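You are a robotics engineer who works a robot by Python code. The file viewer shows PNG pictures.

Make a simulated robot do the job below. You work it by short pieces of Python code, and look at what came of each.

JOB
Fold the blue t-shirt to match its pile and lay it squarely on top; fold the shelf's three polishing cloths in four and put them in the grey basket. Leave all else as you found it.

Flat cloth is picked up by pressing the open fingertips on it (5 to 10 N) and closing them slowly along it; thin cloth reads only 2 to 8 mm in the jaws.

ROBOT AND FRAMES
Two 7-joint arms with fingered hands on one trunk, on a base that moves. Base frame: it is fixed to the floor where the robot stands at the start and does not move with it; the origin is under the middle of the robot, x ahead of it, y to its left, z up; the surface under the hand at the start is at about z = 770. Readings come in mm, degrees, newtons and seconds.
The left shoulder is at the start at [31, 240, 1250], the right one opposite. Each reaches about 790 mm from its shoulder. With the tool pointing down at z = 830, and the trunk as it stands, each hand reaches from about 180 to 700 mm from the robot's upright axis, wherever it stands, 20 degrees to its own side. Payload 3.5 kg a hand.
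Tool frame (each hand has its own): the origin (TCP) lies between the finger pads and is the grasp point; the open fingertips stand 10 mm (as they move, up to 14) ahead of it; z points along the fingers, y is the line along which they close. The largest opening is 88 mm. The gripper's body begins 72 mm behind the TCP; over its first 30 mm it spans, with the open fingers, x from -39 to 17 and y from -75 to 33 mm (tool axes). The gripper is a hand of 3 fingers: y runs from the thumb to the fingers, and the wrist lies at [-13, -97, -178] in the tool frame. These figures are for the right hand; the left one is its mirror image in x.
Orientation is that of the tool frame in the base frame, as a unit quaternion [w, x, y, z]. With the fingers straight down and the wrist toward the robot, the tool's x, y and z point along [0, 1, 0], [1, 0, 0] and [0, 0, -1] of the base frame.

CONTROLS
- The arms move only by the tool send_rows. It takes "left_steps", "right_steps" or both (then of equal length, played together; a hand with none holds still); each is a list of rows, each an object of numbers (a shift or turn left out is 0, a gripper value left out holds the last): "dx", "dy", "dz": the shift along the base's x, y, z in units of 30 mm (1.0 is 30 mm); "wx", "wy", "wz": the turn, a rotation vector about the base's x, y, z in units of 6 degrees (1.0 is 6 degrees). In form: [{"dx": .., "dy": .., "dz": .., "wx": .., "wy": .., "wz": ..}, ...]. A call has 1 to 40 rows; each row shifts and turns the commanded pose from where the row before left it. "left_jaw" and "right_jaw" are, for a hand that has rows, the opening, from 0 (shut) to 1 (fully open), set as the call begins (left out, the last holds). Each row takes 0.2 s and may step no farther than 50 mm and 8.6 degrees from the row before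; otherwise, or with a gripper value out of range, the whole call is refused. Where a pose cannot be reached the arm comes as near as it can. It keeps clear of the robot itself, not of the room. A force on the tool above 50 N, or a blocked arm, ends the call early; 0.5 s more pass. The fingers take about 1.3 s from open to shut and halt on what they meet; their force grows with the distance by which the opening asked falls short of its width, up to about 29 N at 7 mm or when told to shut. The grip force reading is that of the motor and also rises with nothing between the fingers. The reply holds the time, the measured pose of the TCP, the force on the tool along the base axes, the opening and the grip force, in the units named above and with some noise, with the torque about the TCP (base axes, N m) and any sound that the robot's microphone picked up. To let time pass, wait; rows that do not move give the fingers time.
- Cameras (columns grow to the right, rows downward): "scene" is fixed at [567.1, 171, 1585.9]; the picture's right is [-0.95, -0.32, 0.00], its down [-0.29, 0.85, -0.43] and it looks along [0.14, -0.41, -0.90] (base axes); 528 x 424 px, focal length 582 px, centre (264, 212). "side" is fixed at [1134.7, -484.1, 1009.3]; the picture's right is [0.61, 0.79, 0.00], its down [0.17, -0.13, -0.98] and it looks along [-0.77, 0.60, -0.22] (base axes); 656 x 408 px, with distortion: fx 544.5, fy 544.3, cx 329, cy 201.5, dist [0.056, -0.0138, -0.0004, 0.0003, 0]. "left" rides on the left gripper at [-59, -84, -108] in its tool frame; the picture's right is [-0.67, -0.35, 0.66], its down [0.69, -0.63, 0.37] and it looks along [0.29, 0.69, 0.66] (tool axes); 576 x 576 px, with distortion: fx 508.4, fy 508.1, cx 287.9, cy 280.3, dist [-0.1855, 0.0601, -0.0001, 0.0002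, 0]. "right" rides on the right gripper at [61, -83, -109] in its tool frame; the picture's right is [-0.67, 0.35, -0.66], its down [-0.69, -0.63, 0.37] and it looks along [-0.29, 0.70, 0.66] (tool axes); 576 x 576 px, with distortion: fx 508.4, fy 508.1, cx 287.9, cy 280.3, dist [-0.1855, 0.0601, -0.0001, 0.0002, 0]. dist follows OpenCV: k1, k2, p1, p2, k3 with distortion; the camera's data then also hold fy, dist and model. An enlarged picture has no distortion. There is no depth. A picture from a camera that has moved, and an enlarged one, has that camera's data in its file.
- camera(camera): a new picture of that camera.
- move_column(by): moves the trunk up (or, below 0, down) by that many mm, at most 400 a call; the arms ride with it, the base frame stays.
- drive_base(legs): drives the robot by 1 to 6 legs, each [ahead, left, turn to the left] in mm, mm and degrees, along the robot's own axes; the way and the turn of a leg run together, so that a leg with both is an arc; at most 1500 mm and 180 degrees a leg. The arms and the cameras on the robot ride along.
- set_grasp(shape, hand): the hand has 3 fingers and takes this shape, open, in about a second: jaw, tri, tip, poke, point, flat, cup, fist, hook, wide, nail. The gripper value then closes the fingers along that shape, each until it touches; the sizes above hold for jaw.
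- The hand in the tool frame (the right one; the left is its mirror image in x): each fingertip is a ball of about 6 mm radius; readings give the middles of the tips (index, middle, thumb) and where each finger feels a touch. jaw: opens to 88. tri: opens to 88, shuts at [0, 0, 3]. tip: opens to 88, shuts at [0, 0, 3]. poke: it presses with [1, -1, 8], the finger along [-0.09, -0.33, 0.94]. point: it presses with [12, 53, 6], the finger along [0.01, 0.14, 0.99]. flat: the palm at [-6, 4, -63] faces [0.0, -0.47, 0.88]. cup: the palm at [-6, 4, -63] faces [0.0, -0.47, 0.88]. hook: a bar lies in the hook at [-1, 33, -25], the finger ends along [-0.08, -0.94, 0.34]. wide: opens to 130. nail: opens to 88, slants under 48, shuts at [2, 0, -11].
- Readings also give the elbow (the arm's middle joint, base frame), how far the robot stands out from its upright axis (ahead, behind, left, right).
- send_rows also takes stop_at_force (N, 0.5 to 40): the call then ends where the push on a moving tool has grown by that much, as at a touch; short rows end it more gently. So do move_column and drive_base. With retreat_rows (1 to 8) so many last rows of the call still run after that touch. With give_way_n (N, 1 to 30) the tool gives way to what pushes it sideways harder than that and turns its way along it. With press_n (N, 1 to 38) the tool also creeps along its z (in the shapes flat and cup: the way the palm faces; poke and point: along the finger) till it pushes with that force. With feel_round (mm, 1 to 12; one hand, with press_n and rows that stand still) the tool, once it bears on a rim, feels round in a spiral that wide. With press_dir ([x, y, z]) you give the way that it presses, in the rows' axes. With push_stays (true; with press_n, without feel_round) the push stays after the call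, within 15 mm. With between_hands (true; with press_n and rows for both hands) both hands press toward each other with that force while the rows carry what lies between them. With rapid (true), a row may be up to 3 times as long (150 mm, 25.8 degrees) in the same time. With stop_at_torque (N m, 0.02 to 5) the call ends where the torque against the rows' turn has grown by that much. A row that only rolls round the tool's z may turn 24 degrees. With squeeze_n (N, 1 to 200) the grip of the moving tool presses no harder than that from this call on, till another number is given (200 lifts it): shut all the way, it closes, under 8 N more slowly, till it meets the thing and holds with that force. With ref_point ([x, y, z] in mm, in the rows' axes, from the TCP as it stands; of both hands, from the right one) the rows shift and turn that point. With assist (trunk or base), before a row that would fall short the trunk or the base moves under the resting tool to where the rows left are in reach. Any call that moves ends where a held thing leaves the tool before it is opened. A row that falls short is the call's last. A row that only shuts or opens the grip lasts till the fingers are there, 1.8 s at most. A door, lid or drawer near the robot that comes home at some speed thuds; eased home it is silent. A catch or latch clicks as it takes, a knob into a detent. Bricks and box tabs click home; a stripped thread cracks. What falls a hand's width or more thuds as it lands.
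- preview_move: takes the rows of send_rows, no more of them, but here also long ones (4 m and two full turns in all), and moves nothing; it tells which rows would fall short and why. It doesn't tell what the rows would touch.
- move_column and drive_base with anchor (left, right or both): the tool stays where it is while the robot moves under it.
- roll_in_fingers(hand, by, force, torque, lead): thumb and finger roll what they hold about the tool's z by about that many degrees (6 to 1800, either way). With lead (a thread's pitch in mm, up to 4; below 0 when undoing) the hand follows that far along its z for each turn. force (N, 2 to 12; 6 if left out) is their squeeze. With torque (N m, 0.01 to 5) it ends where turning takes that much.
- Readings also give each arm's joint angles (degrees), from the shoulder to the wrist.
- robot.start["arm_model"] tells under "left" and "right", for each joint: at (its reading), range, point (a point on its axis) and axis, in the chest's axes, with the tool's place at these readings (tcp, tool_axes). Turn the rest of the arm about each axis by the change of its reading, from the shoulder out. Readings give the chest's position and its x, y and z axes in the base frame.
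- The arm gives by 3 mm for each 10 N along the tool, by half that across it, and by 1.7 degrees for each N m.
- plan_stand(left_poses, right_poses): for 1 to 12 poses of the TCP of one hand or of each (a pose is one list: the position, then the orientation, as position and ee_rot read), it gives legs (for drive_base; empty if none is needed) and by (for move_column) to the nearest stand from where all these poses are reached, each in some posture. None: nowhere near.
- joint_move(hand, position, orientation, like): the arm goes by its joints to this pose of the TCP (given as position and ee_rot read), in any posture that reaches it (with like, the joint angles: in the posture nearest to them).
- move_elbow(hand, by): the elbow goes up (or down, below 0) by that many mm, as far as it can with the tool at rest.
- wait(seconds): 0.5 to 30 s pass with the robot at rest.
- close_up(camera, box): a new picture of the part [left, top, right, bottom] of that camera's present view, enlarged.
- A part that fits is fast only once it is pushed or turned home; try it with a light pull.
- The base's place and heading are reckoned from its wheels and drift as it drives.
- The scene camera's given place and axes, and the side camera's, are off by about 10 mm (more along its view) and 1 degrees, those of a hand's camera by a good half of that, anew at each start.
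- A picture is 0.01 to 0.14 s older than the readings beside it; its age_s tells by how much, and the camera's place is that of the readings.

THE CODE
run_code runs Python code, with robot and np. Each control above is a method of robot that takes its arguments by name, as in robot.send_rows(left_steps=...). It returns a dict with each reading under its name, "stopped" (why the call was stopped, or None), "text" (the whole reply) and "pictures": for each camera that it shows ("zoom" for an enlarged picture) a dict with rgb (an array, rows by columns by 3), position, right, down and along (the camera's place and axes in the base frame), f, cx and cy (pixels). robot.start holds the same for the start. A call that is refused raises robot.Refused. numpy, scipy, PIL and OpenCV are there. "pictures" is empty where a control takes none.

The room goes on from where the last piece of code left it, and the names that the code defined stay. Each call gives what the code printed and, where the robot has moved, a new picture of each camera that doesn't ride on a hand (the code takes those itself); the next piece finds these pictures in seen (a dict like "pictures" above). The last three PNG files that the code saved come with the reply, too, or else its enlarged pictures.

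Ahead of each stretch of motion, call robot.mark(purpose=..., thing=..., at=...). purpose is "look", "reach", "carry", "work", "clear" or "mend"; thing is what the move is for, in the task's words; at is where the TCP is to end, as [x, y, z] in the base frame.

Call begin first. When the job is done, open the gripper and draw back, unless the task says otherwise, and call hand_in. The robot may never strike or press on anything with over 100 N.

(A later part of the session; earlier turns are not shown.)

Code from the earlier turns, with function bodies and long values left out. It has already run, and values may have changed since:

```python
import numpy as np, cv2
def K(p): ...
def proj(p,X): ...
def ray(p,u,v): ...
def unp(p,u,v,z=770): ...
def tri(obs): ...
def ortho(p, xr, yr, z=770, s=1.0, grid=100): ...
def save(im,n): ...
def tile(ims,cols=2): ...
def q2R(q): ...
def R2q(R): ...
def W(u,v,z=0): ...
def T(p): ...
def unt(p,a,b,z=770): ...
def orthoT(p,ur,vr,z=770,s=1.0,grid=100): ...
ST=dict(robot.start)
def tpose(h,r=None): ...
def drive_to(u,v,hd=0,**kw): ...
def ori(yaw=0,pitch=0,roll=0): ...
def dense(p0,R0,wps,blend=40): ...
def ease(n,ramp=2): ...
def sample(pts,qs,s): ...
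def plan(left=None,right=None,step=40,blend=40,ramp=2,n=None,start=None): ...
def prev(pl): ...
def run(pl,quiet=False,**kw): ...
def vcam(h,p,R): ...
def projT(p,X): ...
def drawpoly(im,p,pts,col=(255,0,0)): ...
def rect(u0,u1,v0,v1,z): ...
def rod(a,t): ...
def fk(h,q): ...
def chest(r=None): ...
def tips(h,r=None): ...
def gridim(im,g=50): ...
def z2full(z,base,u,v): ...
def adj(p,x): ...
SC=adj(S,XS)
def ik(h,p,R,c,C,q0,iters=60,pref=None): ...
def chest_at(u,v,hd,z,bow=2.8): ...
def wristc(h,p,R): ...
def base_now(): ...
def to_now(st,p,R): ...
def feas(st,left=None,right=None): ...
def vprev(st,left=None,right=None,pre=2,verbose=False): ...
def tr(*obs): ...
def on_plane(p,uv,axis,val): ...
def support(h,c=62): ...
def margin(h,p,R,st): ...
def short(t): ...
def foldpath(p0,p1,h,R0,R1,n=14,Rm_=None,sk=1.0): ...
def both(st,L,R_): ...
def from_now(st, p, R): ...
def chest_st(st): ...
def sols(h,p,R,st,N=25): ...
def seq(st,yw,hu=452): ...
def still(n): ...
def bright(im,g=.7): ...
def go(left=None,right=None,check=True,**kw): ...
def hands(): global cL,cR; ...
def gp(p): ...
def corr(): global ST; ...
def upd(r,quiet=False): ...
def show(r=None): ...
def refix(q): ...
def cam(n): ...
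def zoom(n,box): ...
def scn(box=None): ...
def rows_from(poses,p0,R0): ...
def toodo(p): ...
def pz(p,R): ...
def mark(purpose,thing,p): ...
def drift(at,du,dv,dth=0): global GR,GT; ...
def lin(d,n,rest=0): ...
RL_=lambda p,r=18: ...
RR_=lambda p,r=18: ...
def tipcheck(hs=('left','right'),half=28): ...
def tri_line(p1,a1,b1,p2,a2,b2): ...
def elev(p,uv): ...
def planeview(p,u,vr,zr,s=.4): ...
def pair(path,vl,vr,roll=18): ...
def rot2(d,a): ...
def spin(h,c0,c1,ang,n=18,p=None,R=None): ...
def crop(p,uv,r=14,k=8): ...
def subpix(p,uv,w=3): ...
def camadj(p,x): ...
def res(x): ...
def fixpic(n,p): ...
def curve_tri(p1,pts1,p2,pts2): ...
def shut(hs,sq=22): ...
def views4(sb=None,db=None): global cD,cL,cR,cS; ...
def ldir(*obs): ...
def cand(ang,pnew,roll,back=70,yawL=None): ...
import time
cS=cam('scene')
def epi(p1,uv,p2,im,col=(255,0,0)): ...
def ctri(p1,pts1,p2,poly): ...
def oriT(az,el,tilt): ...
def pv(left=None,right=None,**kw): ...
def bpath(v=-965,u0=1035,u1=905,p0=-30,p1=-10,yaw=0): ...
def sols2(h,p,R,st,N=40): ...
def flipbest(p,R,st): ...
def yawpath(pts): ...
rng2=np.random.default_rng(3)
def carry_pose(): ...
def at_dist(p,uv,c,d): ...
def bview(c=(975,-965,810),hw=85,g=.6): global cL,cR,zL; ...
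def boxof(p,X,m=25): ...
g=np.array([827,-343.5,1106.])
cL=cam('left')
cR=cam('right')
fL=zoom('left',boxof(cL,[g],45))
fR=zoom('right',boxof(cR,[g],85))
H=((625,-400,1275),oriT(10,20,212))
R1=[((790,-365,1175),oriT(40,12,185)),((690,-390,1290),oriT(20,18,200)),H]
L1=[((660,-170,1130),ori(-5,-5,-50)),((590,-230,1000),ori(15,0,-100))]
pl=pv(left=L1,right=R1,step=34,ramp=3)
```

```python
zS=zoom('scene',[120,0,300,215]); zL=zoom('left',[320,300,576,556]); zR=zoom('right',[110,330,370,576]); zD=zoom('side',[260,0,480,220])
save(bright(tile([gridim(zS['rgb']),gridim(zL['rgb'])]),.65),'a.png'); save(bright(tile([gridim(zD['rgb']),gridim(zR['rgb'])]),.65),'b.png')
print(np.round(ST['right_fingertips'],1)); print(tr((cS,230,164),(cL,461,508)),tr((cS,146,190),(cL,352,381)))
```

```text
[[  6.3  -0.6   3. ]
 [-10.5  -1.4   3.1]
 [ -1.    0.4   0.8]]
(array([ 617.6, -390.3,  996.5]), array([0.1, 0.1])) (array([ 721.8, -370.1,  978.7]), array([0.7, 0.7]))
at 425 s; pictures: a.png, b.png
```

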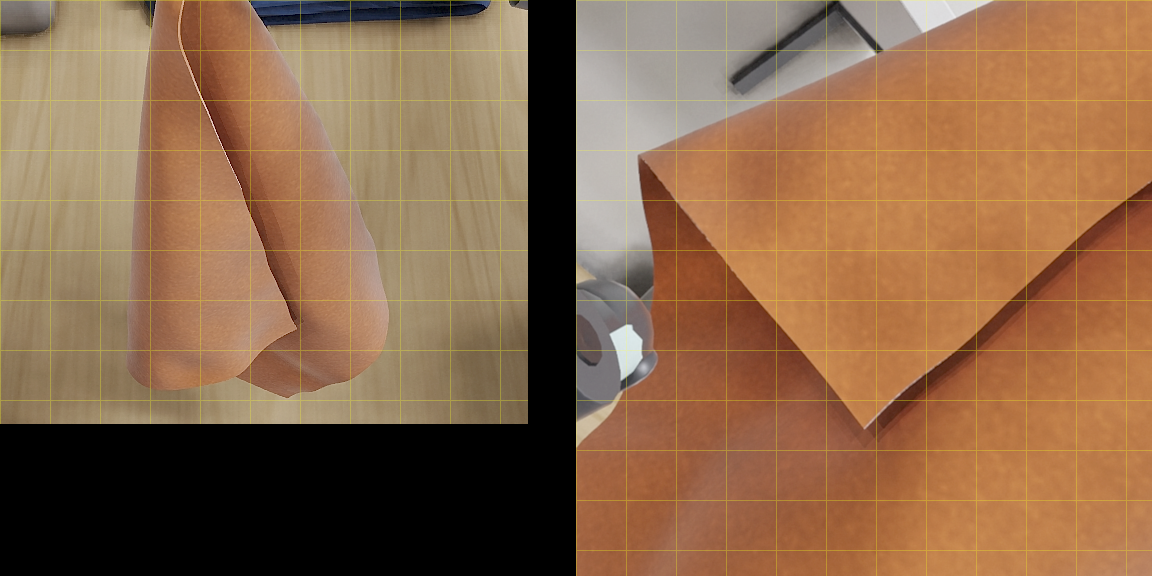

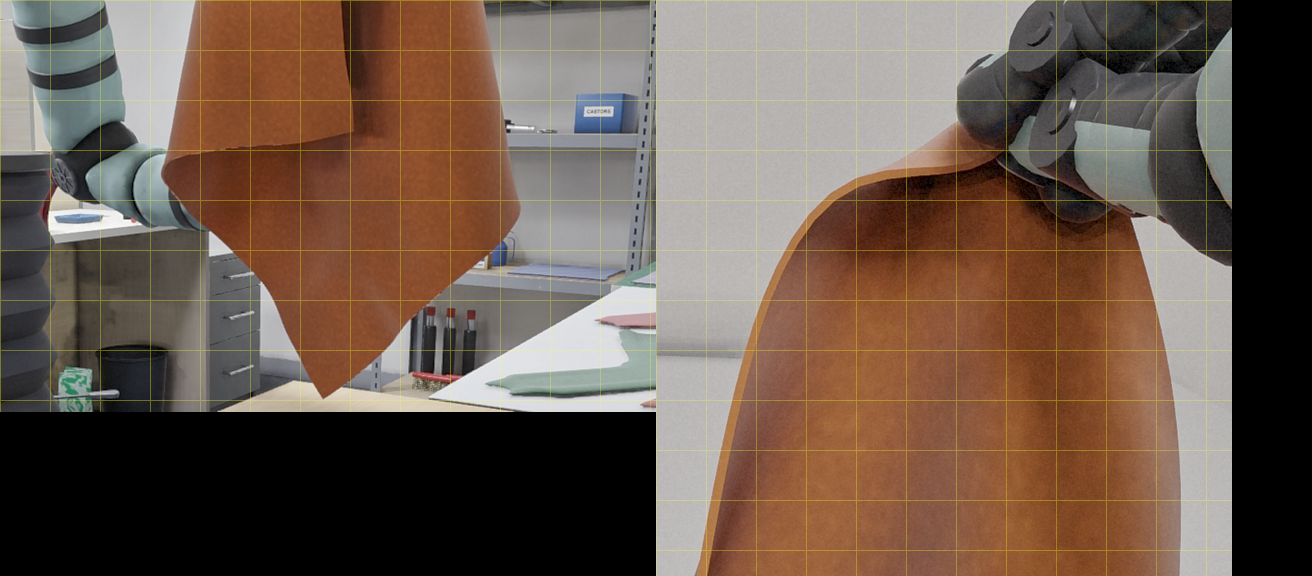

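```python
print('bottom edge of flap'); e1=ctri(zS,[(296,328),(275,340),(258,356),(240,376),(205,386),(165,389)],zL,[(289,429),(230,358),(160,272),(110,215),(66,157)])
print('side edge'); e2=ctri(zS,[(295,320),(270,268),(250,215),(225,150),(200,90)],zL,[(289,429),(340,385),(400,340),(500,245),(576,182)])
print('Z',tr((zS,288,397),(zD,325,398)),'Y',[on_plane(zD,(352,131),0,u).round() for u in (610,630,650)])
print('robot-side lower edge'); e3=ctri(zS,[(320,390),(350,380),(375,360),(388,310)],zD,[(325,398),(285,330),(262,275),(215,230),(180,200),(163,172),(175,157),(260,145)])
print('wall-side lower edge'); e4=ctri(zS,[(265,390),(240,377)],zD,[(325,398),(390,347),(420,310),(470,260),(520,212)])
print(tr((zS,130,360),(zD,520,210)))
```

```text
bottom edge of flap
(296, 328) [ 622.3 -387.9  995.7] 0.0 [284. 423.]
(275, 340) [ 635.4 -381.4  993.9] 0.1 [243. 373.]
(258, 356) [ 646.1 -371.3  993. ] 0.1 [203. 325.]
(240, 376) [ 657.2 -358.7  992.2] 0.0 [161. 273.]
(205, 386) [ 678.7 -355.4  988.1] 0.0 [113. 219.]
(165, 389) [ 703.5 -356.8  984.4] 0.0 [ 77. 171.]
side edge
(295, 320) [ 622.6 -390.6 1000.6] 0.0 [304. 416.]
(270, 268) [ 634.1 -403.  1040.1] 0.0 [427. 314.]
(250, 215) [ 641.1 -403.6 1091.2] 0.8 [576. 182.]
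(225, 150) [ 657.3 -439.2 1098.8] 5.4 [576. 182.]
(200, 90) [ 673.3 -473.1 1106.1] 9.3 [576. 182.]
Z (array([ 636.5, -399. ,  879.9]), array([1.3, 1.3])) Y [array([ 610., -310., 1019.]), array([ 630., -354., 1018.]), array([ 650., -398., 1018.])]
robot-side lower edge
(320, 390) [ 611.6 -389.4  908.1] 0.2 [290. 338.]
(350, 380) [ 591.2 -380.9  936.4] 0.0 [265. 282.]
(375, 360) [ 574.4 -385.1  954.2] 0.0 [235. 249.]
(388, 310) [ 564.5 -409.5  975. ] 0.1 [196. 213.]
wall-side lower edge
(265, 390) [ 650.6 -400.7  890.5] 0.0 [346. 382.]
(240, 377) [ 666.6 -404.9  903.8] 0.1 [372. 361.]
(array([ 728.5, -380. ,  980. ]), array([2.3, 2.3]))
at 425 s; pictures: none, as the robot has not moved
```

```python
for az in (-25,-10,0):
    H=((715,-390,1275),oriT(az,25,105))
    Lq=((635,-335,1005),ori(58,0,-92))
    pl=pv(left=[Lq],right=[((680,-395,1275),oriT((az+10)/2,22,160)),H],step=40,ramp=3)
    pv(left=[Lq,((715,-385,1005),ori(70,0,-92)),((660,-300,1060),ori(30,0,-50)),((620,-260,1100),ori(0,0,-15))],right=[((680,-395,1275),oriT((az+10)/2,22,160)),H,((670,-470,1200),ori(30,-10,-10)),((620,-520,1100),ori(0,0,35))],step=48)
```

```text
17 rows: every row is in reach
26 rows: every row is in reach
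17 rows: every row is in reach
27 rows: every row is in reach
18 rows: every row is in reach
28 rows: every row is in reach
at 427 s; pictures: scene, side
```

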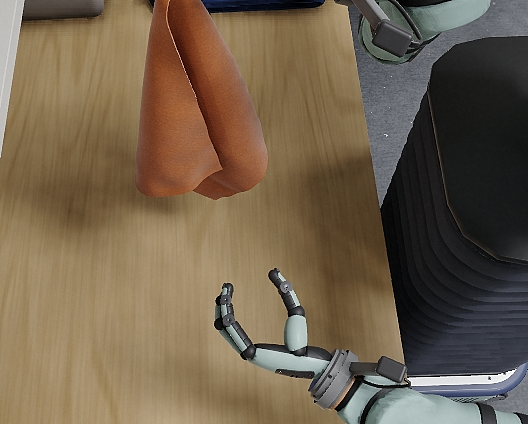

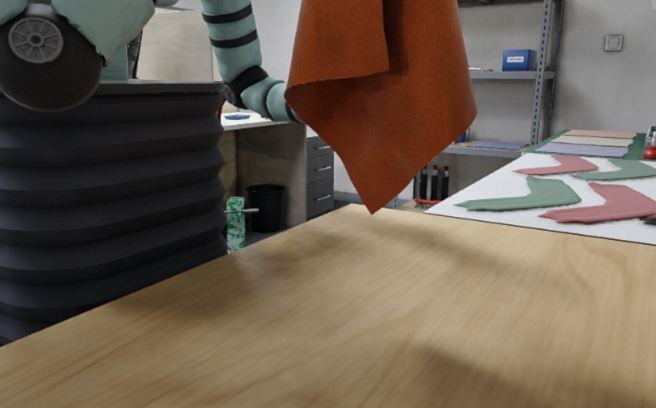

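```python
az=-15; H=((715,-390,1275),oriT(az,25,105)); Lq=((620,-310,1005),ori(50,0,-92))
pl=pv(left=[Lq],right=[((680,-395,1275),oriT((az+10)/2,22,160)),H],step=38,ramp=3)
if pl:
    mark('reach','orange polishing cloth',Lq[0])
    run({k:v+still(3) for k,v in pl.items()},left_jaw=0.35)
time.sleep(3)
views4()
```

```text
18 rows: every row is in reach
t 431.5 stopped: None
  left p [ 620.3 -310.3 1005.7] ypr [ 49.8  -0.1 -91.9] F [ 1.3 -2.9  1.5] w 31.4 gf 0.1 elb [ 176. -123.  957.] q [-10, 9, -31, 118, 101, 34, -30]
  right p [ 714.3 -390.1 1274.2] ypr [ 68.5 -13.4 -64.2] F [ 0.1  4.  -2.4] w 0.0 gf 11.1 elb [ 517. -698. 1211.] q [75, 29, -45, 116, 45, -96, 26]
  base [ 193. -392.] -1.8 chest [ 176. -393. 1255.] trav [-330.0, 125.0]
  >> stops so far: 1
at 435 s; pictures: scene, side, h.png
```

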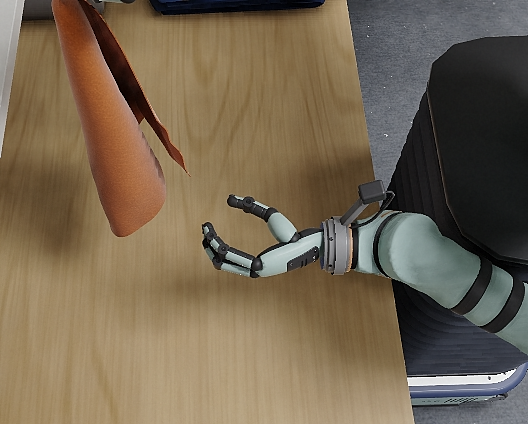

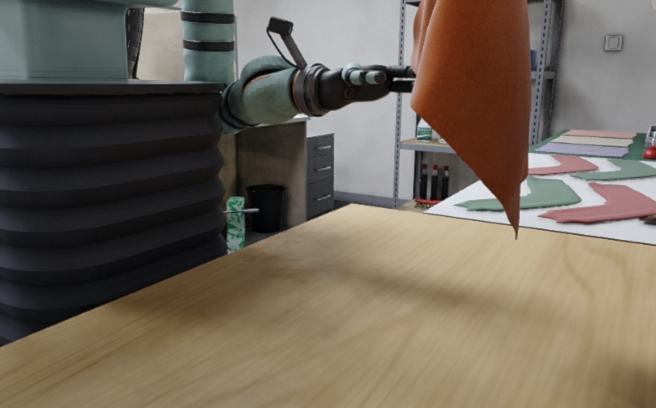

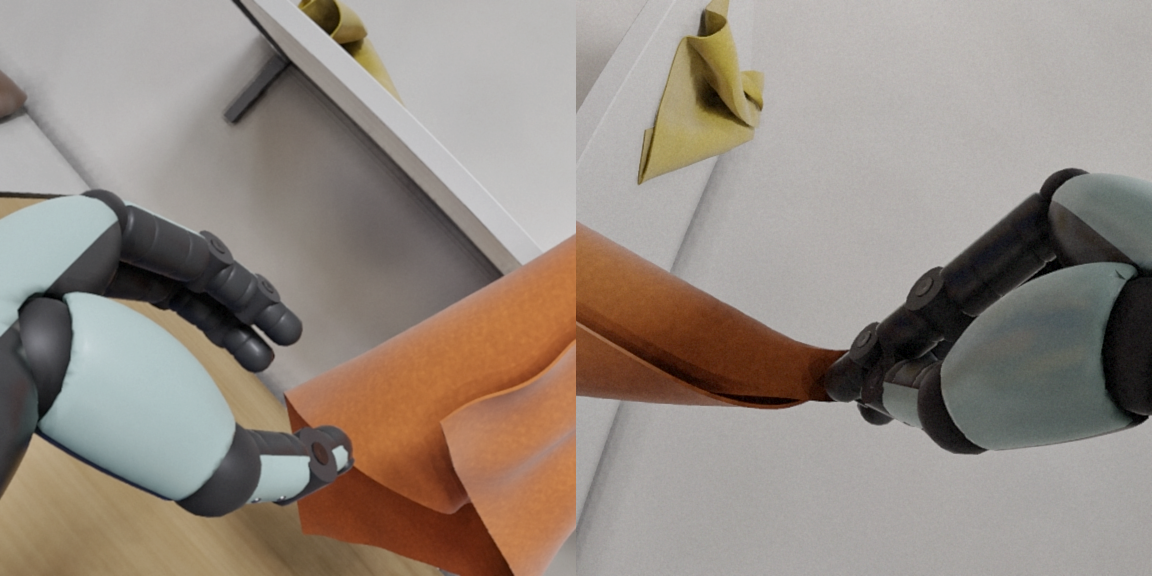

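```python
zS=zoom('scene',[30,0,230,245]); zL=zoom('left',[280,280,576,576]); zR=zoom('right',[0,190,340,530]); zD=zoom('side',[380,0,560,245])
save(bright(tile([gridim(zS['rgb']),gridim(zL['rgb'])]),.6),'a.png'); save(bright(tile([gridim(zD['rgb']),gridim(zR['rgb'])]),.5),'b.png')
print(np.round(ST['right_fingertips'],1)); print(tr((cS,189,177),(cL,441,421)),tr((cS,122,237),(cL,285,395)),T(zR['position']))
```

```text
[[ 4.5 -1.2  1.3]
 [-9.   1.2  4.5]
 [-1.9  2.9  0.5]]
(array([ 664.3, -360.1, 1020.7]), array([1.6, 1.6])) (array([ 756. , -322.9,  942.3]), array([3.2, 3.2])) [ 579.18933592 -414.80498573 1248.2783612 ]
at 435 s; pictures: a.png, b.png
```

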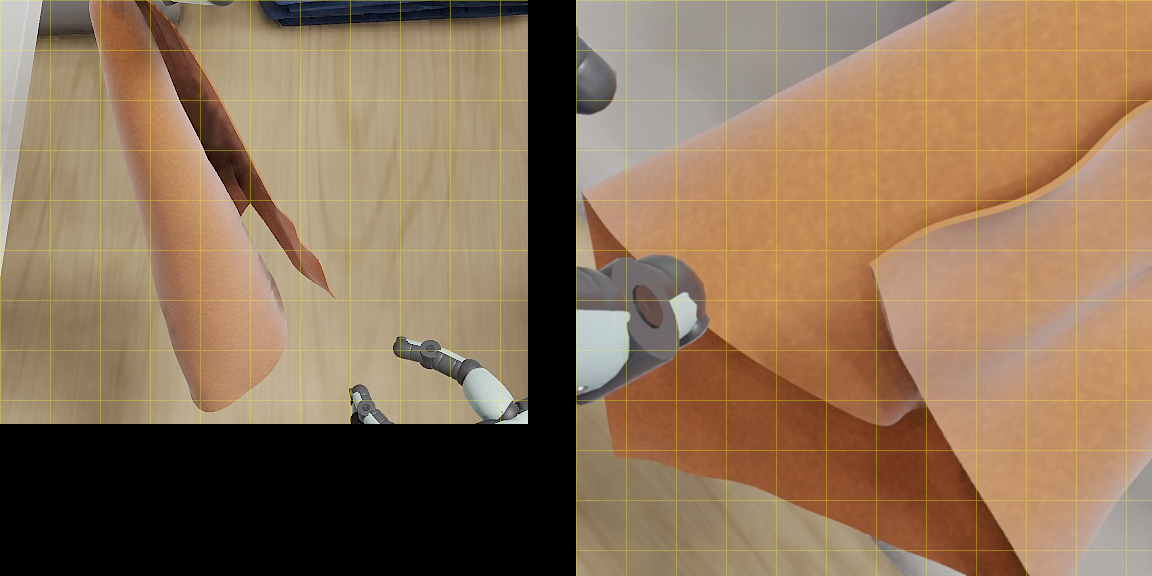

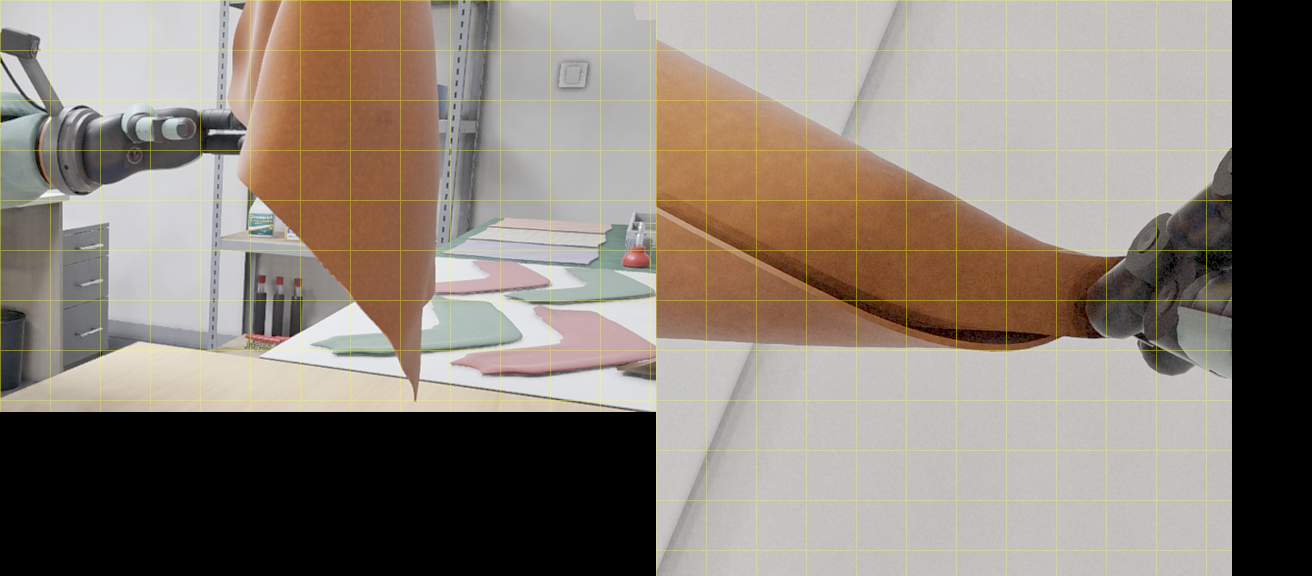

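```python
print(tr((zS,334,297),(zL,295,265)))
print('side edge'); e1=ctri(zS,[(322,266),(300,238),(285,210),(260,180),(230,125)],zL,[(295,265),(350,226),(400,212),(470,190),(540,120),(576,100)])
print('bottom edge'); e2=ctri(zS,[(320,288),(303,273),(280,241),(252,204)],zL,[(295,265),(315,345),(350,410),(400,490),(450,570)])
print('inner flap',tr((zS,286,325),(zL,310,426)))
```

```text
(array([ 659.9, -363.7, 1021.8]), array([3.8, 3.8]))
side edge
(322, 266) [ 662.5 -369.3 1059.4] 0.0 [487. 173.]
(300, 238) [ 673.6 -374.3 1081.8] 1.8 [575. 101.]
(285, 210) [ 684.1 -384.6 1086.5] 8.5 [576. 100.]
(260, 180) [ 700.4 -396.6 1091.7] 14.9 [576. 100.]
(230, 125) [ 720.4 -415.5 1101.7] 28.0 [576. 100.]
bottom edge
(320, 288) [ 670.5 -383.8 1007.7] 0.0 [325. 364.]
(303, 273) [ 683.2 -400.4 1001. ] 0.1 [349. 408.]
(280, 241) [ 701.6 -435.   990.1] 0.0 [406. 499.]
(252, 204) [ 725.8 -474.1  978.3] 2.2 [450. 570.]
inner flap (array([ 694.3, -388.1,  981.9]), array([16.1, 16.1]))
at 435 s; pictures: none, as the robot has not moved
```

```python
tipcheck(('left',))
tp=tips('left'); uv=projT(SC,tp); half=28; c=uv.mean(0); z=scn([c[0]-half*1.25-8,c[1]-half-6,c[0]+half*1.25+8,c[1]+half+6]); print(projT(z,tp))
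```

```text
[[217.50075914 255.90334651]
 [224.59854623 289.13910243]
 [366.57554639 102.03480496]]
at 435 s; pictures: tc.png
```

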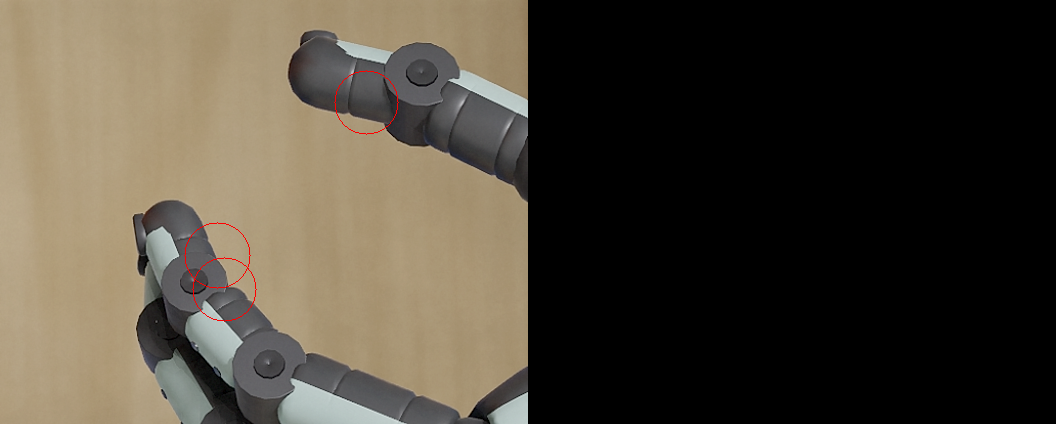

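```python
d=(on_plane(z,(323,73),2,tp[2][2])-tp[2]+on_plane(z,(172,232),2,tp[0][2])-tp[0])/2; print(d)
drift(tp.mean(0),d[0],d[1],0); show()
zS=zoom('scene',[110,90,230,220]); zL=zoom('left',[380,330,576,526])
save(bright(tile([gridim(zS['rgb']),gridim(zL['rgb'])]),.6),'a.png')
```

```text
[ 8.04071249 -5.8993794   0.        ]
t 431.5 stopped: None
  left p [ 628.3 -316.2 1005.7] ypr [ 49.8  -0.1 -91.9] F [ 1.3 -2.9  1.5] w 31.4 gf 0.1 elb [ 184. -129.  957.] q [-10, 9, -31, 118, 101, 34, -30]
  right p [ 722.3 -396.  1274.2] ypr [ 68.5 -13.4 -64.2] F [ 0.1  4.  -2.4] w 0.0 gf 11.1 elb [ 525. -704. 1211.] q [75, 29, -45, 116, 45, -96, 26]
  base [ 201. -398.] -1.8 chest [ 184. -399. 1255.] trav [-330.0, 125.0]
  >> stops so far: 1
at 435 s; pictures: a.png
```

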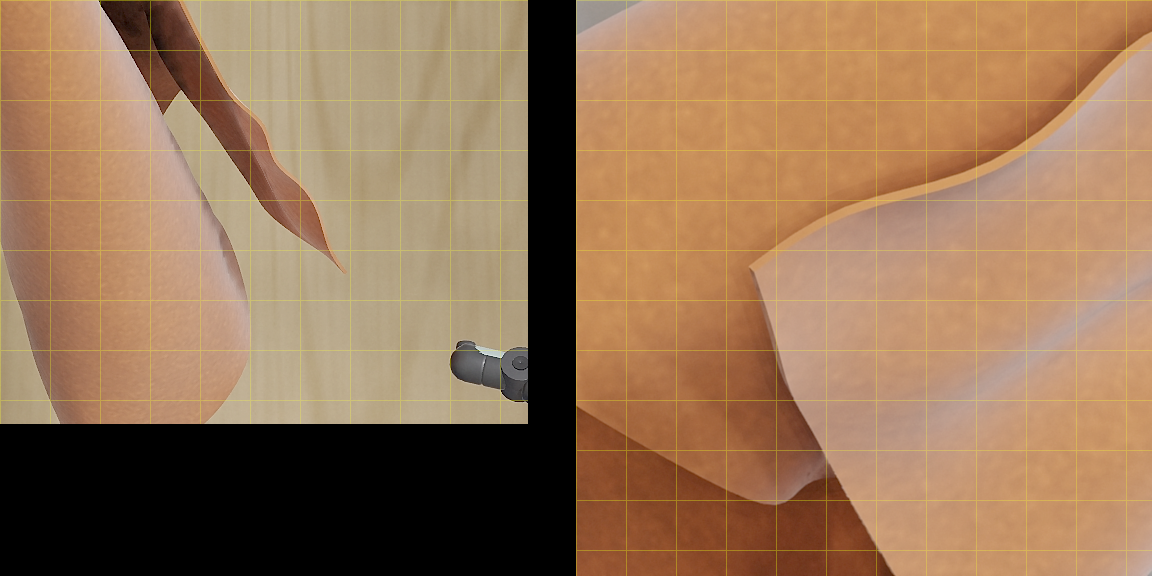

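```python
print(tr((zS,345,272),(zL,175,267)))
print('side edge'); e1=ctri(zS,[(328,240),(312,200),(275,160),(255,118)],zL,[(175,267),(240,222),(300,200),(400,172),(470,130),(530,70),(576,35)])
print('bottom edge'); e2=ctri(zS,[(320,251),(290,230),(262,203),(225,150)],zL,[(175,267),(190,330),(212,392),(250,460),(320,576)])
```

```text
(array([ 657.3, -363.4, 1023.2]), array([1.2, 1.2]))
side edge
(328, 240) [ 660.8 -367.1 1041.7] 0.0 [317. 195.]
(312, 200) [ 664.1 -373.  1058.4] 0.0 [454. 140.]
(275, 160) [ 673.8 -376.1 1078.2] 0.6 [575.  36.]
(255, 118) [ 681.4 -384.1 1081.9] 6.1 [576.  35.]
bottom edge
(320, 251) [ 667.2 -379.8 1013. ] 0.0 [207. 378.]
(290, 230) [ 678.8 -392.6 1007.3] 0.0 [233. 430.]
(262, 203) [ 690.1 -408.4 1001.4] 0.0 [269. 492.]
(225, 150) [ 706.2 -434.7  993.9] 2.4 [320. 576.]
at 435 s; pictures: none, as the robot has not moved
```

```python
Rg=ori(32,0,-88); g=np.array([666,-377,1031.]); pre=g-38*Rg.apply([0,0,1])
pl=pv(left=[(pre,Rg),(g,Rg)],step=22,blend=15)
if pl:
    mark('reach','orange polishing cloth',g)
    run({k:v+still(1) for k,v in pl.items()},quiet=True,left_jaw=0.28)
zS=zoom('scene',[110,90,230,220]); zL=zoom('left',[200,260,440,500])
save(bright(tile([zS['rgb'],zL['rgb']]),.6),'a.png')
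```

```text
9 rows: every row is in reach
at 438 s; pictures: scene, side, a.png
```

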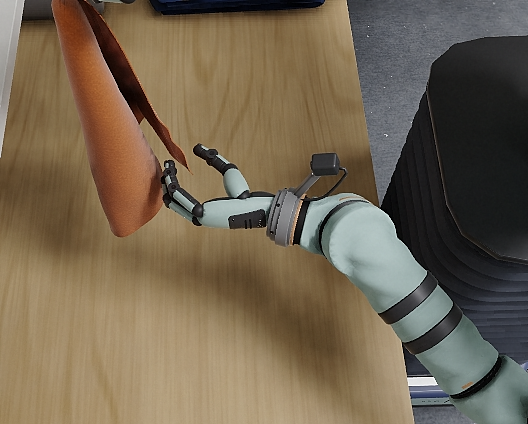

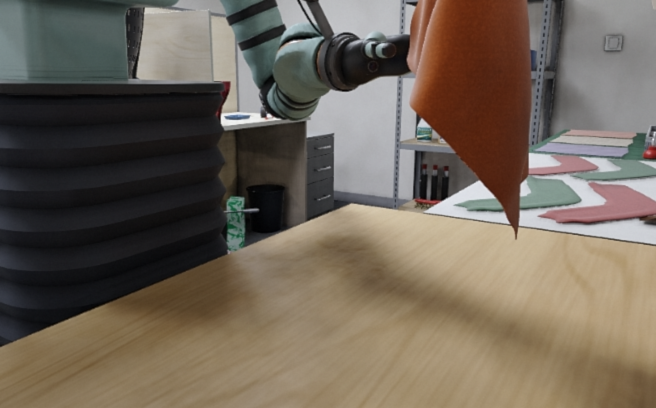

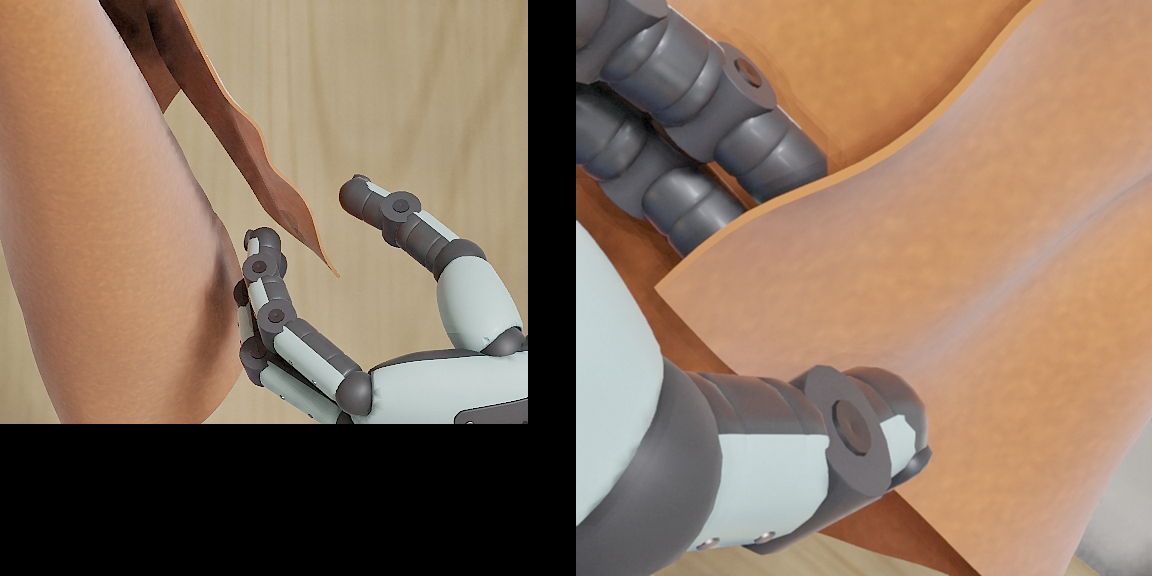

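```python
shut(['left'],25)
vl,vr=-258,-518
Ls=[((650,-310,1050),ori(20,0,-65)),((635,-268,1085),ori(8,0,-35)),((630,vl,1100),ori(0,0,-18))]
def Rs(az,el=24): return [((695,-420,1235),oriT(5,24,185)),((660,-470,1170),oriT(25,22,275)),((630,vr,1100),oriT(az,el,365))]
for az in (45,55):
    fold=[((582,vr,1076),oriT(az,25,365)),((728,vr,920),oriT(az,25,365)),((600,vr,803),oriT(az+5,25,360))]
    print(az); pv(left=Ls,right=Rs(az),step=40)
    for ret in [[((600,-570,850),oriT(az+5,30,358)),((620,-520,900),ori(-20,0,5)),((640,-420,850),ori(92,0,0))],[((600,-570,850),oriT(az+5,30,358)),((640,-560,900),ori(-30,-30,20)),((650,-500,900),ori(30,-25,10)),((640,-400,850),ori(92,0,0))],[((600,-570,850),oriT(az+5,30,358)),((640,-520,900),oriT(40,30,270)),((660,-480,900),oriT(50,45,190)),((640,-400,850),ori(92,0,0))]]:
        P=Rs(az)+fold+ret+[((640,-390,785),ori(92,0,0))]
        pv(right=P,step=48,blend=10)
```

```text
left w 0.0 gf 25.0 [[-6.4, 0.8, 3.5], [10.0, -0.5, 4.9], [2.1, -3.1, 2.8]] t 439.9
45
36 rows: left hand would fall short: row 26, 27, 28 (row 26: joint 3, 5 at its end (1 is at the shoulder); short by 4.0 mm and 2.0 degrees; another posture of the arm reaches the last pose; with assist the robot looks for a place from which the rows are in reach)
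69 rows: right hand would fall short: row 11, 12, 13, 14, 15, 16, 17, 18, 19, 20, 21, 22 (row 11: the arm would meet the robot's body; short by 3.0 mm and 3.0 degrees; another posture of the arm reaches the last pose; with assist the robot looks for a place from which the rows are in reach)
70 rows: right hand would fall short: row 11, 12, 13, 14, 15, 16, 17, 18, 19, 20, 21 (row 11: the arm would meet the robot's body; short by 6.0 mm and 5.0 degrees; another posture of the arm reaches the last pose; with assist the robot looks for a place from which the rows are in reach)
70 rows: right hand would fall short: row 11, 12, 13, 14, 15, 16, 17, 18, 19, 20, 21 (row 11: the arm would meet the robot's body; short by 3.0 mm and 3.0 degrees; another posture of the arm reaches the last pose; with assist the robot looks for a place from which the rows are in reach)
55
36 rows: left hand would fall short: row 26, 27, 28 (row 26: joint 3, 5 at its end (1 is at the shoulder); short by 4.0 mm and 2.0 degrees; another posture of the arm reaches the last pose; with assist the robot looks for a place from which the rows are in reach)
67 rows: right hand would fall short: row 11, 12, 13, 14, 15, 16, 17, 18, 19, 20, 21 (row 11: the arm would meet the robot's body; short by 6.0 mm and 5.0 degrees; another posture of the arm reaches the last pose; with assist the robot looks for a place from which the rows are in reach)
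69 rows: right hand would fall short: row 11, 12, 13, 14, 15, 16, 17, 18, 19, 20, 21 (row 11: the arm would meet the robot's body; short by 5.0 mm and 4.0 degrees; another posture of the arm reaches the last pose; with assist the robot looks for a place from which the rows are in reach)
69 rows: right hand would fall short: row 11, 12, 13, 14, 15, 16, 17, 18, 19, 20, 21 (row 11: the arm would meet the robot's body; short by 6.0 mm and 6.0 degrees; another posture of the arm reaches the last pose; with assist the robot looks for a place from which the rows are in reach)
at 440 s; pictures: scene, side
```

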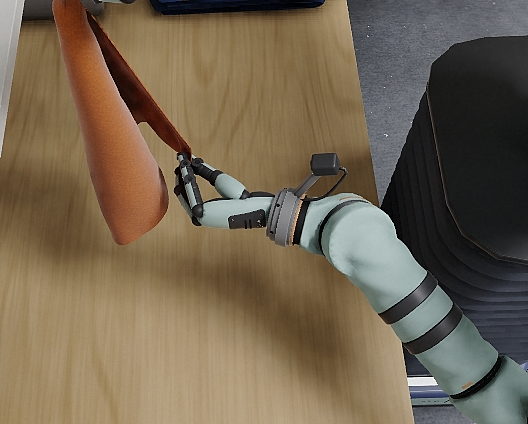

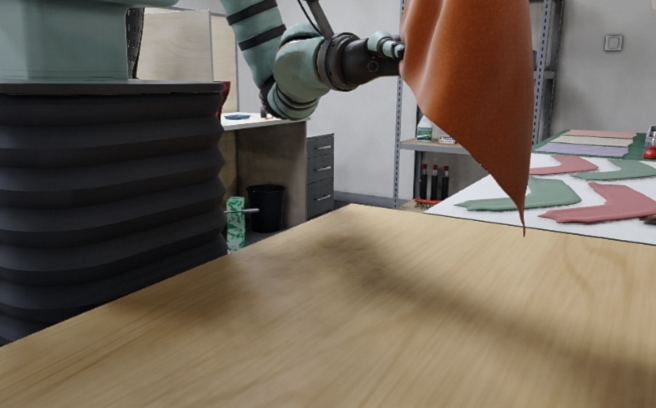

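```python
def rows_multi(h,wps,start=None,seg=60):
    p0,R0=start or tpose(h); P,Q=dense(p0,R0,wps,20); n=int(np.ceil(len(P)/seg)); n=min(n,40)
    return rows_from(sample(P,Q,np.arange(1,n+1)/n),p0,R0)
def okp(h,wps,seg=50):
    t=robot.preview_move(**{h+'_steps':rows_multi(h,wps,seg=seg)})['text']; return 'every row' in t, t.split('\n')[0]
U=rng2.uniform
res_=[]; t0=time.time()
for k in range(120):
    az=U(40,75); el=U(22,40)
    w1=((U(670,720),U(-480,-410),U(1200,1260)),oriT(U(-10,50),U(20,70),U(160,200)))
    w2=((U(640,700),U(-540,-470),U(1120,1200)),oriT(U(10,70),U(25,70),U(255,295)))
    fold=[((640,vr,1100),oriT(az,el,362)),((590,vr,1070),oriT(az,el,362)),((728,vr,920),oriT(az,el,362)),((600,vr,803),oriT(az+5,el,360))]
    o,t=okp('right',[w1,w2]+fold)
    if o: res_.append((len(dense(*tpose('right'),[w1,w2,fold[0]],20)[0]),round(az),round(el),w1,w2,fold))
    if time.time()-t0>70: break
print(k,len(res_)); res_.sort(key=lambda x:x[0])
for x in res_[:10]: print(x[:3],np.round(x[3][0]),np.round(x[4][0]))
for L_ in [[((650,-310,1050),ori(10,-10,-65)),((635,-268,1085),ori(0,-10,-35))],[((650,-310,1050),ori(0,0,-70)),((640,-268,1085),ori(-15,0,-40))],[((670,-310,1050),ori(25,-25,-55)),((650,-268,1085),ori(5,-25,-30))],[((650,-310,1050),ori(10,-30,-60)),((640,-268,1085),ori(0,-25,-30))]]:
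    for pe in (0,-15):
        print(okp('left',L_+[((640,vl,1100),ori(0,pe,-18)),((590,vl,1070),ori(0,pe,-18)),((728,vl,922),ori(0,-5,-15)),((590,vl,800),ori(0,-32,-15))])[1][:150])
```

```text
37 3
(1177, 72, 27) [ 697. -465. 1227.] [ 662. -485. 1184.]
(1207, 69, 30) [ 679. -412. 1203.] [ 651. -521. 1152.]
(1290, 67, 32) [ 708. -428. 1223.] [ 697. -535. 1194.]
left hand would fall short: row 8, 9, 10, 11, 12, 13, 14 (row 8: joint 3, 5 at its end (1 is at the shoulder); short by 7.0 mm and 5.0 degrees; anothe
left hand would fall short: row 9, 10, 14 (row 9: joint 3, 5 at its end (1 is at the shoulder); short by 7.0 mm and 8.0 degrees; another posture of th
left hand would fall short: row 10, 11, 12, 13, 14, 15, 16 (row 10: joint 3, 5 at its end (1 is at the shoulder); short by 6.0 mm and 8.0 degrees; ano
left hand would fall short: row 11, 12, 13, 17 (row 11: joint 3, 5 at its end (1 is at the shoulder); short by 7.0 mm and 9.0 degrees; another posture
left hand would fall short: row 10, 11, 12, 13, 14, 15, 16 (row 10: joint 3, 5 at its end (1 is at the shoulder); short by 9.0 mm and 10.0 degrees; an
left hand would fall short: row 9, 10, 14 (row 9: joint 3, 5 at its end (1 is at the shoulder); short by 6.0 mm and 4.0 degrees; another posture of th
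left hand would fall short: row 10, 11, 12, 13, 14, 15, 16 (row 10: joint 3, 5 at its end (1 is at the shoulder); short by 6.0 mm and 7.0 degrees; ano
left hand would fall short: row 10, 11, 15 (row 10: joint 3, 5 at its end (1 is at the shoulder); short by 5.0 mm and 4.0 degrees; another posture of
at 443 s; pictures: scene, side
```

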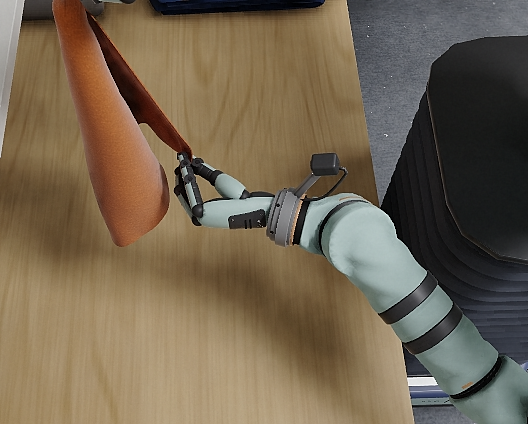

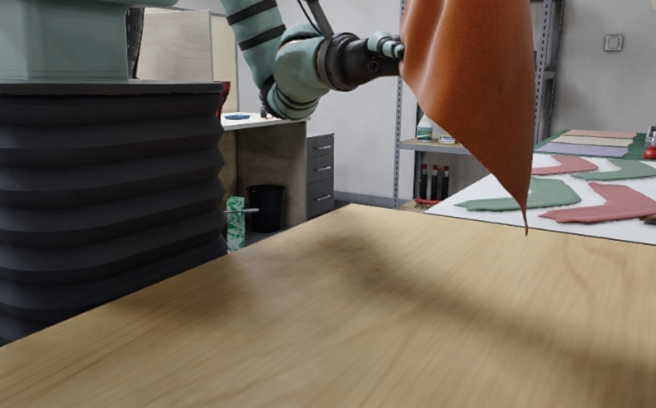

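```python
show()
for vl,vr in [(-330,-590),(-380,-640)]:
    for az,el in [(50,25),(60,25),(50,40),(70,25)]:
        w1=((697,-480,1227),oriT(25,45,180)); w2=((670,vr+50,1170),oriT(50,45,275))
        fold=[((640,vr,1100),oriT(az,el,362)),((590,vr,1070),oriT(az,el,362)),((728,vr,920),oriT(az,el,362)),((600,vr,803),oriT(az+5,el,360))]
        print(vr,az,el,okp('right',[w1,w2]+fold,seg=70)[1][:170])
    for w in [ori(0,25,-70),ori(40,20,-60),ori(-20,15,-70),ori(50,0,-50),ori(20,0,-60)]:
        print(vl,okp('left',[((650,-340,1060),w),((640,vl,1100),ori(0,-5,-20)),((590,vl,1070),ori(0,-5,-20)),((728,vl,922),ori(0,-5,-15)),((590,vl,800),ori(0,-32,-15))],seg=60)[1][:170])
```

```text
t 439.9 stopped: None
  left p [ 665.9 -377.  1030.9] ypr [ 32.4   0.  -88.2] F [ 1.4 -4.8  3.3] w 0.0 gf 25.0 elb [303. -64. 976.] q [11, 23, -40, 116, 128, 41, -41]
  right p [ 722.3 -395.8 1274.1] ypr [ 68.5 -13.4 -64.2] F [ 0.6  2.9 -1.5] w 0.0 gf 11.4 elb [ 525. -704. 1211.] q [75, 29, -45, 116, 45, -96, 26]
  base [ 201. -398.] -1.8 chest [ 185. -399. 1255.] trav [-330.0, 125.0]
  >> stops so far: 1
-590 50 25 right hand would fall short: row 13, 14, 15, 16, 17, 18, 19, 20, 21, 22 (row 13: the arm would meet the robot's body; short by 6.0 mm and 6.0 degrees; another posture of 
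-590 60 25 right hand would fall short: row 13, 14, 15, 16, 17, 18, 19, 20, 21 (row 13: the arm would meet the robot's body; short by 12.0 mm and 11.0 degrees; another posture of th
-590 50 40 right hand would fall short: row 13, 14, 15, 16, 17, 18, 19, 20, 21, 22 (row 13: the arm would meet the robot's body; short by 5.0 mm and 5.0 degrees; another posture of 
-590 70 25 right hand would fall short: row 13, 14, 15, 16, 17, 18, 19, 20, 21 (row 13: joint 6, 7 at its end (1 is at the shoulder); short by 10.0 mm and 9.0 degrees; another postu
-330 left hand would fall short: row 9, 10, 11, 12, 13, 14, 15, 16 (row 9: joint 3, 5 at its end (1 is at the shoulder); short by 7.0 mm and 8.0 degrees; another posture of th
-330 every row is in reach
-330 every row is in reach
-330 every row is in reach
-330 left hand would fall short: row 6, 7, 8, 9, 10, 11, 12, 13 (row 6: joint 3, 5 at its end (1 is at the shoulder); short by 6.0 mm and 5.0 degrees; another posture of the a
-640 50 25 right hand would fall short: row 14, 15, 16, 17, 18, 19, 20, 21, 22 (row 14: joint 6, 7 at its end (1 is at the shoulder); short by 12.0 mm and 13.0 degrees; another post
-640 60 25 right hand would fall short: row 13, 14, 15, 16, 17 (row 13: joint 7 at its end (1 is at the shoulder); short by 3.0 mm and 3.0 degrees; another posture of the arm reache
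-640 50 40 right hand would fall short: row 13, 14, 15, 16, 17, 18, 19, 20, 21, 22 (row 13: the arm would meet the robot's body; short by 4.0 mm and 5.0 degrees; another posture of 
-640 70 25 every row is in reach
-380 left hand would fall short: row 9, 10, 11, 12, 13, 14, 15, 16, 17 (row 9: joint 3, 5 at its end (1 is at the shoulder); short by 7.0 mm and 6.0 degrees; another posture o
-380 every row is in reach
-380 every row is in reach
-380 every row is in reach
-380 left hand would fall short: row 6, 7, 8, 9, 10, 11, 12, 13, 14 (row 6: joint 3, 5 at its end (1 is at the shoulder); short by 10.0 mm and 8.0 degrees; another posture of
at 443 s; pictures: scene, side
```

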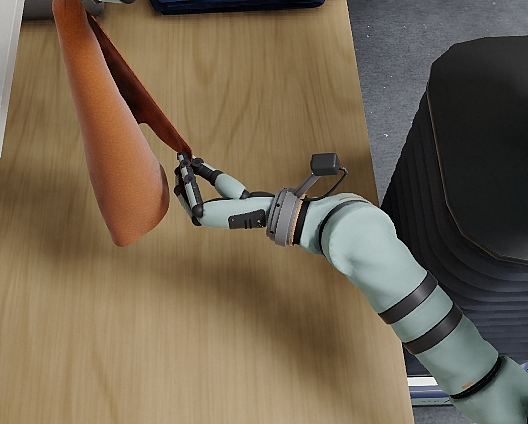

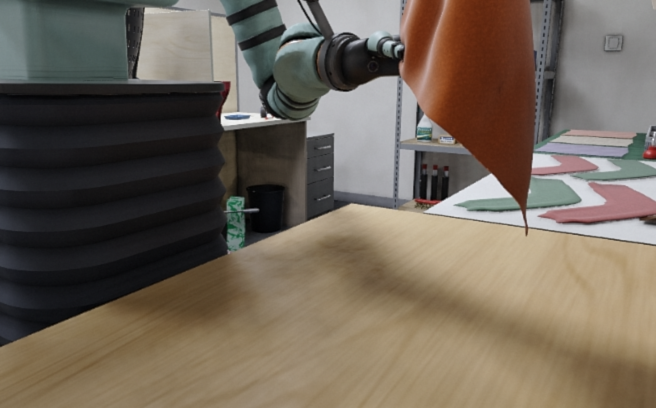

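```python
for vr in (-530,-590):
  for az,el,tl in [(50,25,335),(60,25,340),(60,25,355),(70,25,350),(75,27,360)]:
    for nm,(w1,w2) in dict(a=(((690,-440,1250),oriT(8,18,195)),((650,vr+50,1185),oriT(25,18,285))),b=(((697,-465,1227),oriT(40,45,180)),((662,vr+45,1184),oriT(62,40,275)))).items():
        fold=[((640,vr,1100),oriT(az,el,tl)),((590,vr,1070),oriT(az,el,tl)),((728,vr,920),oriT(az,el,tl)),((600,vr,803),oriT(az+5,el,tl+5))]
        print(vr,az,el,tl,nm,okp('right',[w1,w2]+fold,seg=70)[1][:140])
```

```text
-530 50 25 335 a right hand would fall short: row 16, 17, 18, 19, 20 (row 16: the arm would meet the robot's body; short by 26.0 mm and 12.0 degrees; another
-530 50 25 335 b right hand would fall short: row 15, 16, 17, 18, 19 (row 15: joint 6, 7 at its end (1 is at the shoulder); short by 3.0 mm and 3.0 degrees; 
-530 60 25 340 a right hand would fall short: row 15, 16, 17, 18, 19, 20 (row 15: the arm would meet the robot's body; short by 5.0 mm and 3.0 degrees; anoth
-530 60 25 340 b right hand would fall short: row 14, 15, 16, 17, 18, 19 (row 14: joint 6, 7 at its end (1 is at the shoulder); short by 4.0 mm and 3.0 degre
-530 60 25 355 a right hand would fall short: row 15, 16, 17, 18, 19, 20, 21, 22, 23, 24, 25 (row 15: the arm would meet the robot's body; short by 9.0 mm an
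-530 60 25 355 b right hand would fall short: row 15, 16, 17, 18, 19, 20, 21 (row 15: joint 6, 7 at its end (1 is at the shoulder); short by 15.0 mm and 14.0
-530 70 25 350 a right hand would fall short: row 15, 16, 17, 18, 19, 20, 21 (row 15: the arm would meet the robot's body; short by 3.0 mm and 2.0 degrees; a
-530 70 25 350 b right hand would fall short: row 14, 15, 16, 17, 18, 19, 20 (row 14: joint 7 at its end (1 is at the shoulder); short by 6.0 mm and 5.0 degr
-530 75 27 360 a right hand would fall short: row 16, 17, 18, 19, 20, 21, 22, 23 (row 16: the arm would meet the robot's body; short by 20.0 mm and 14.0 degr
-530 75 27 360 b right hand would fall short: row 14, 15, 16, 17, 18, 19, 20, 21 (row 14: joint 7 at its end (1 is at the shoulder); short by 14.0 mm and 11.
-590 50 25 335 a right hand would fall short: row 16, 17, 18, 19 (row 16: the arm would meet the robot's body; short by 6.0 mm and 3.0 degrees; another postu
-590 50 25 335 b right hand would fall short: row 15, 16, 17, 18, 19 (row 15: joint 6, 7 at its end (1 is at the shoulder); short by 4.0 mm and 3.0 degrees; 
-590 60 25 340 a right hand would fall short: row 16, 17, 18, 19, 20 (row 16: the arm would meet the robot's body; short by 13.0 mm and 7.0 degrees; another 
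-590 60 25 340 b right hand would fall short: row 15, 16, 17, 18, 19 (row 15: joint 7 at its end (1 is at the shoulder); short by 17.0 mm and 12.0 degrees; a
-590 60 25 355 a right hand would fall short: row 16, 17, 18, 19, 20, 21, 22 (row 16: the arm would meet the robot's body; short by 16.0 mm and 10.0 degrees;
-590 60 25 355 b right hand would fall short: row 15, 16, 17, 18, 19, 20, 21, 22 (row 15: joint 7 at its end (1 is at the shoulder); short by 10.0 mm and 9.0
-590 70 25 350 a right hand would fall short: row 16, 17, 18, 19, 20, 21 (row 16: the arm would meet the robot's body; short by 12.0 mm and 7.0 degrees; anot
-590 70 25 350 b every row is in reach
-590 75 27 360 a right hand would fall short: row 16, 17, 18, 19, 20, 21, 22, 23 (row 16: the arm would meet the robot's body; short by 10.0 mm and 7.0 degre
-590 75 27 360 b every row is in reach
at 443 s; pictures: scene, side
```

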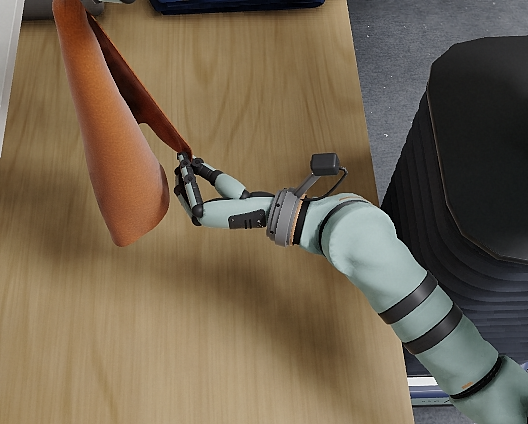

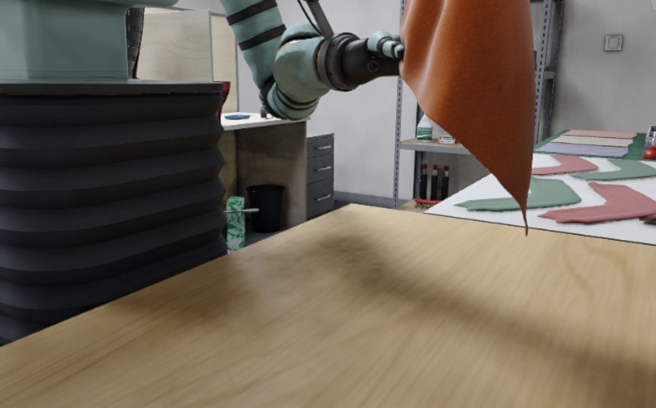

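```python
for vr in (-540,-590):
  for az,el,tl in [(50,5,350),(60,5,355),(60,12,350),(50,-5,360)]:
    for nm,(w1,w2) in dict(a=(((690,-450,1240),oriT(15,18,190)),((660,vr+50,1180),oriT(40,10,280))),b=(((697,-465,1227),oriT(40,35,180)),((662,vr+45,1184),oriT(55,20,275)))).items():
        fold=[((640,vr,1100),oriT(az,el,tl)),((595,vr,1070),oriT(az,el,tl)),((728,vr,920),oriT(az,18,tl)),((605,vr,803),oriT(az+5,25,360))]
        print(vr,az,el,tl,nm,okp('right',[w1,w2]+fold,seg=70)[1][:140])
```

```text
-540 50 5 350 a right hand would fall short: row 18, 19, 20, 21 (row 18: the arm would meet the robot's body; short by 18.0 mm and 13.0 degrees; another pos
-540 50 5 350 b right hand would fall short: row 18, 19, 20, 21 (row 18: the arm would meet the robot's body; short by 15.0 mm and 12.0 degrees; another pos
-540 60 5 355 a right hand would fall short: row 18, 19, 20, 21, 22 (row 18: the arm would meet the robot's body; short by 11.0 mm and 8.0 degrees; another 
-540 60 5 355 b right hand would fall short: row 17, 18, 19, 20, 21 (row 17: the arm would meet the robot's body; short by 7.0 mm and 6.0 degrees; another p
-540 60 12 350 a right hand would fall short: row 17, 18, 19, 20, 21 (row 17: the arm would meet the robot's body; short by 6.0 mm and 4.0 degrees; another p
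-540 60 12 350 b right hand would fall short: row 17, 18, 19, 20, 21 (row 17: the arm would meet the robot's body; short by 8.0 mm and 6.0 degrees; another p
-540 50 -5 360 a right hand would fall short: row 18, 19, 20, 21, 22 (row 18: the arm would meet the robot's body; short by 6.0 mm and 5.0 degrees; another p
-540 50 -5 360 b right hand would fall short: row 18, 19, 20, 21, 22 (row 18: the arm would meet the robot's body; short by 4.0 mm and 3.0 degrees; another p
-590 50 5 350 a right hand would fall short: row 18, 19, 20, 21 (row 18: the arm would meet the robot's body; short by 14.0 mm and 10.0 degrees; another pos
-590 50 5 350 b right hand would fall short: row 18, 19, 20, 21 (row 18: the arm would meet the robot's body; short by 15.0 mm and 11.0 degrees; another pos
-590 60 5 355 a right hand would fall short: row 18, 19, 20, 21, 22 (row 18: joint 7 at its end (1 is at the shoulder); short by 10.0 mm and 8.0 degrees; an
-590 60 5 355 b right hand would fall short: row 17, 18, 19, 20, 21 (row 17: joint 7 at its end (1 is at the shoulder); short by 8.0 mm and 7.0 degrees; ano
-590 60 12 350 a right hand would fall short: row 17, 18, 19, 20, 21 (row 17: joint 7 at its end (1 is at the shoulder); short by 4.0 mm and 3.0 degrees; ano
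-590 60 12 350 b right hand would fall short: row 17, 18, 19, 20, 21 (row 17: joint 6, 7 at its end (1 is at the shoulder); short by 9.0 mm and 8.0 degrees; 
-590 50 -5 360 a right hand would fall short: row 18, 19, 20, 21, 22 (row 18: the arm would meet the robot's body; short by 4.0 mm and 3.0 degrees; another p
-590 50 -5 360 b right hand would fall short: row 18, 19, 20, 21, 22 (row 18: joint 7 at its end (1 is at the shoulder); short by 5.0 mm and 5.0 degrees; ano
at 443 s; pictures: scene, side
```

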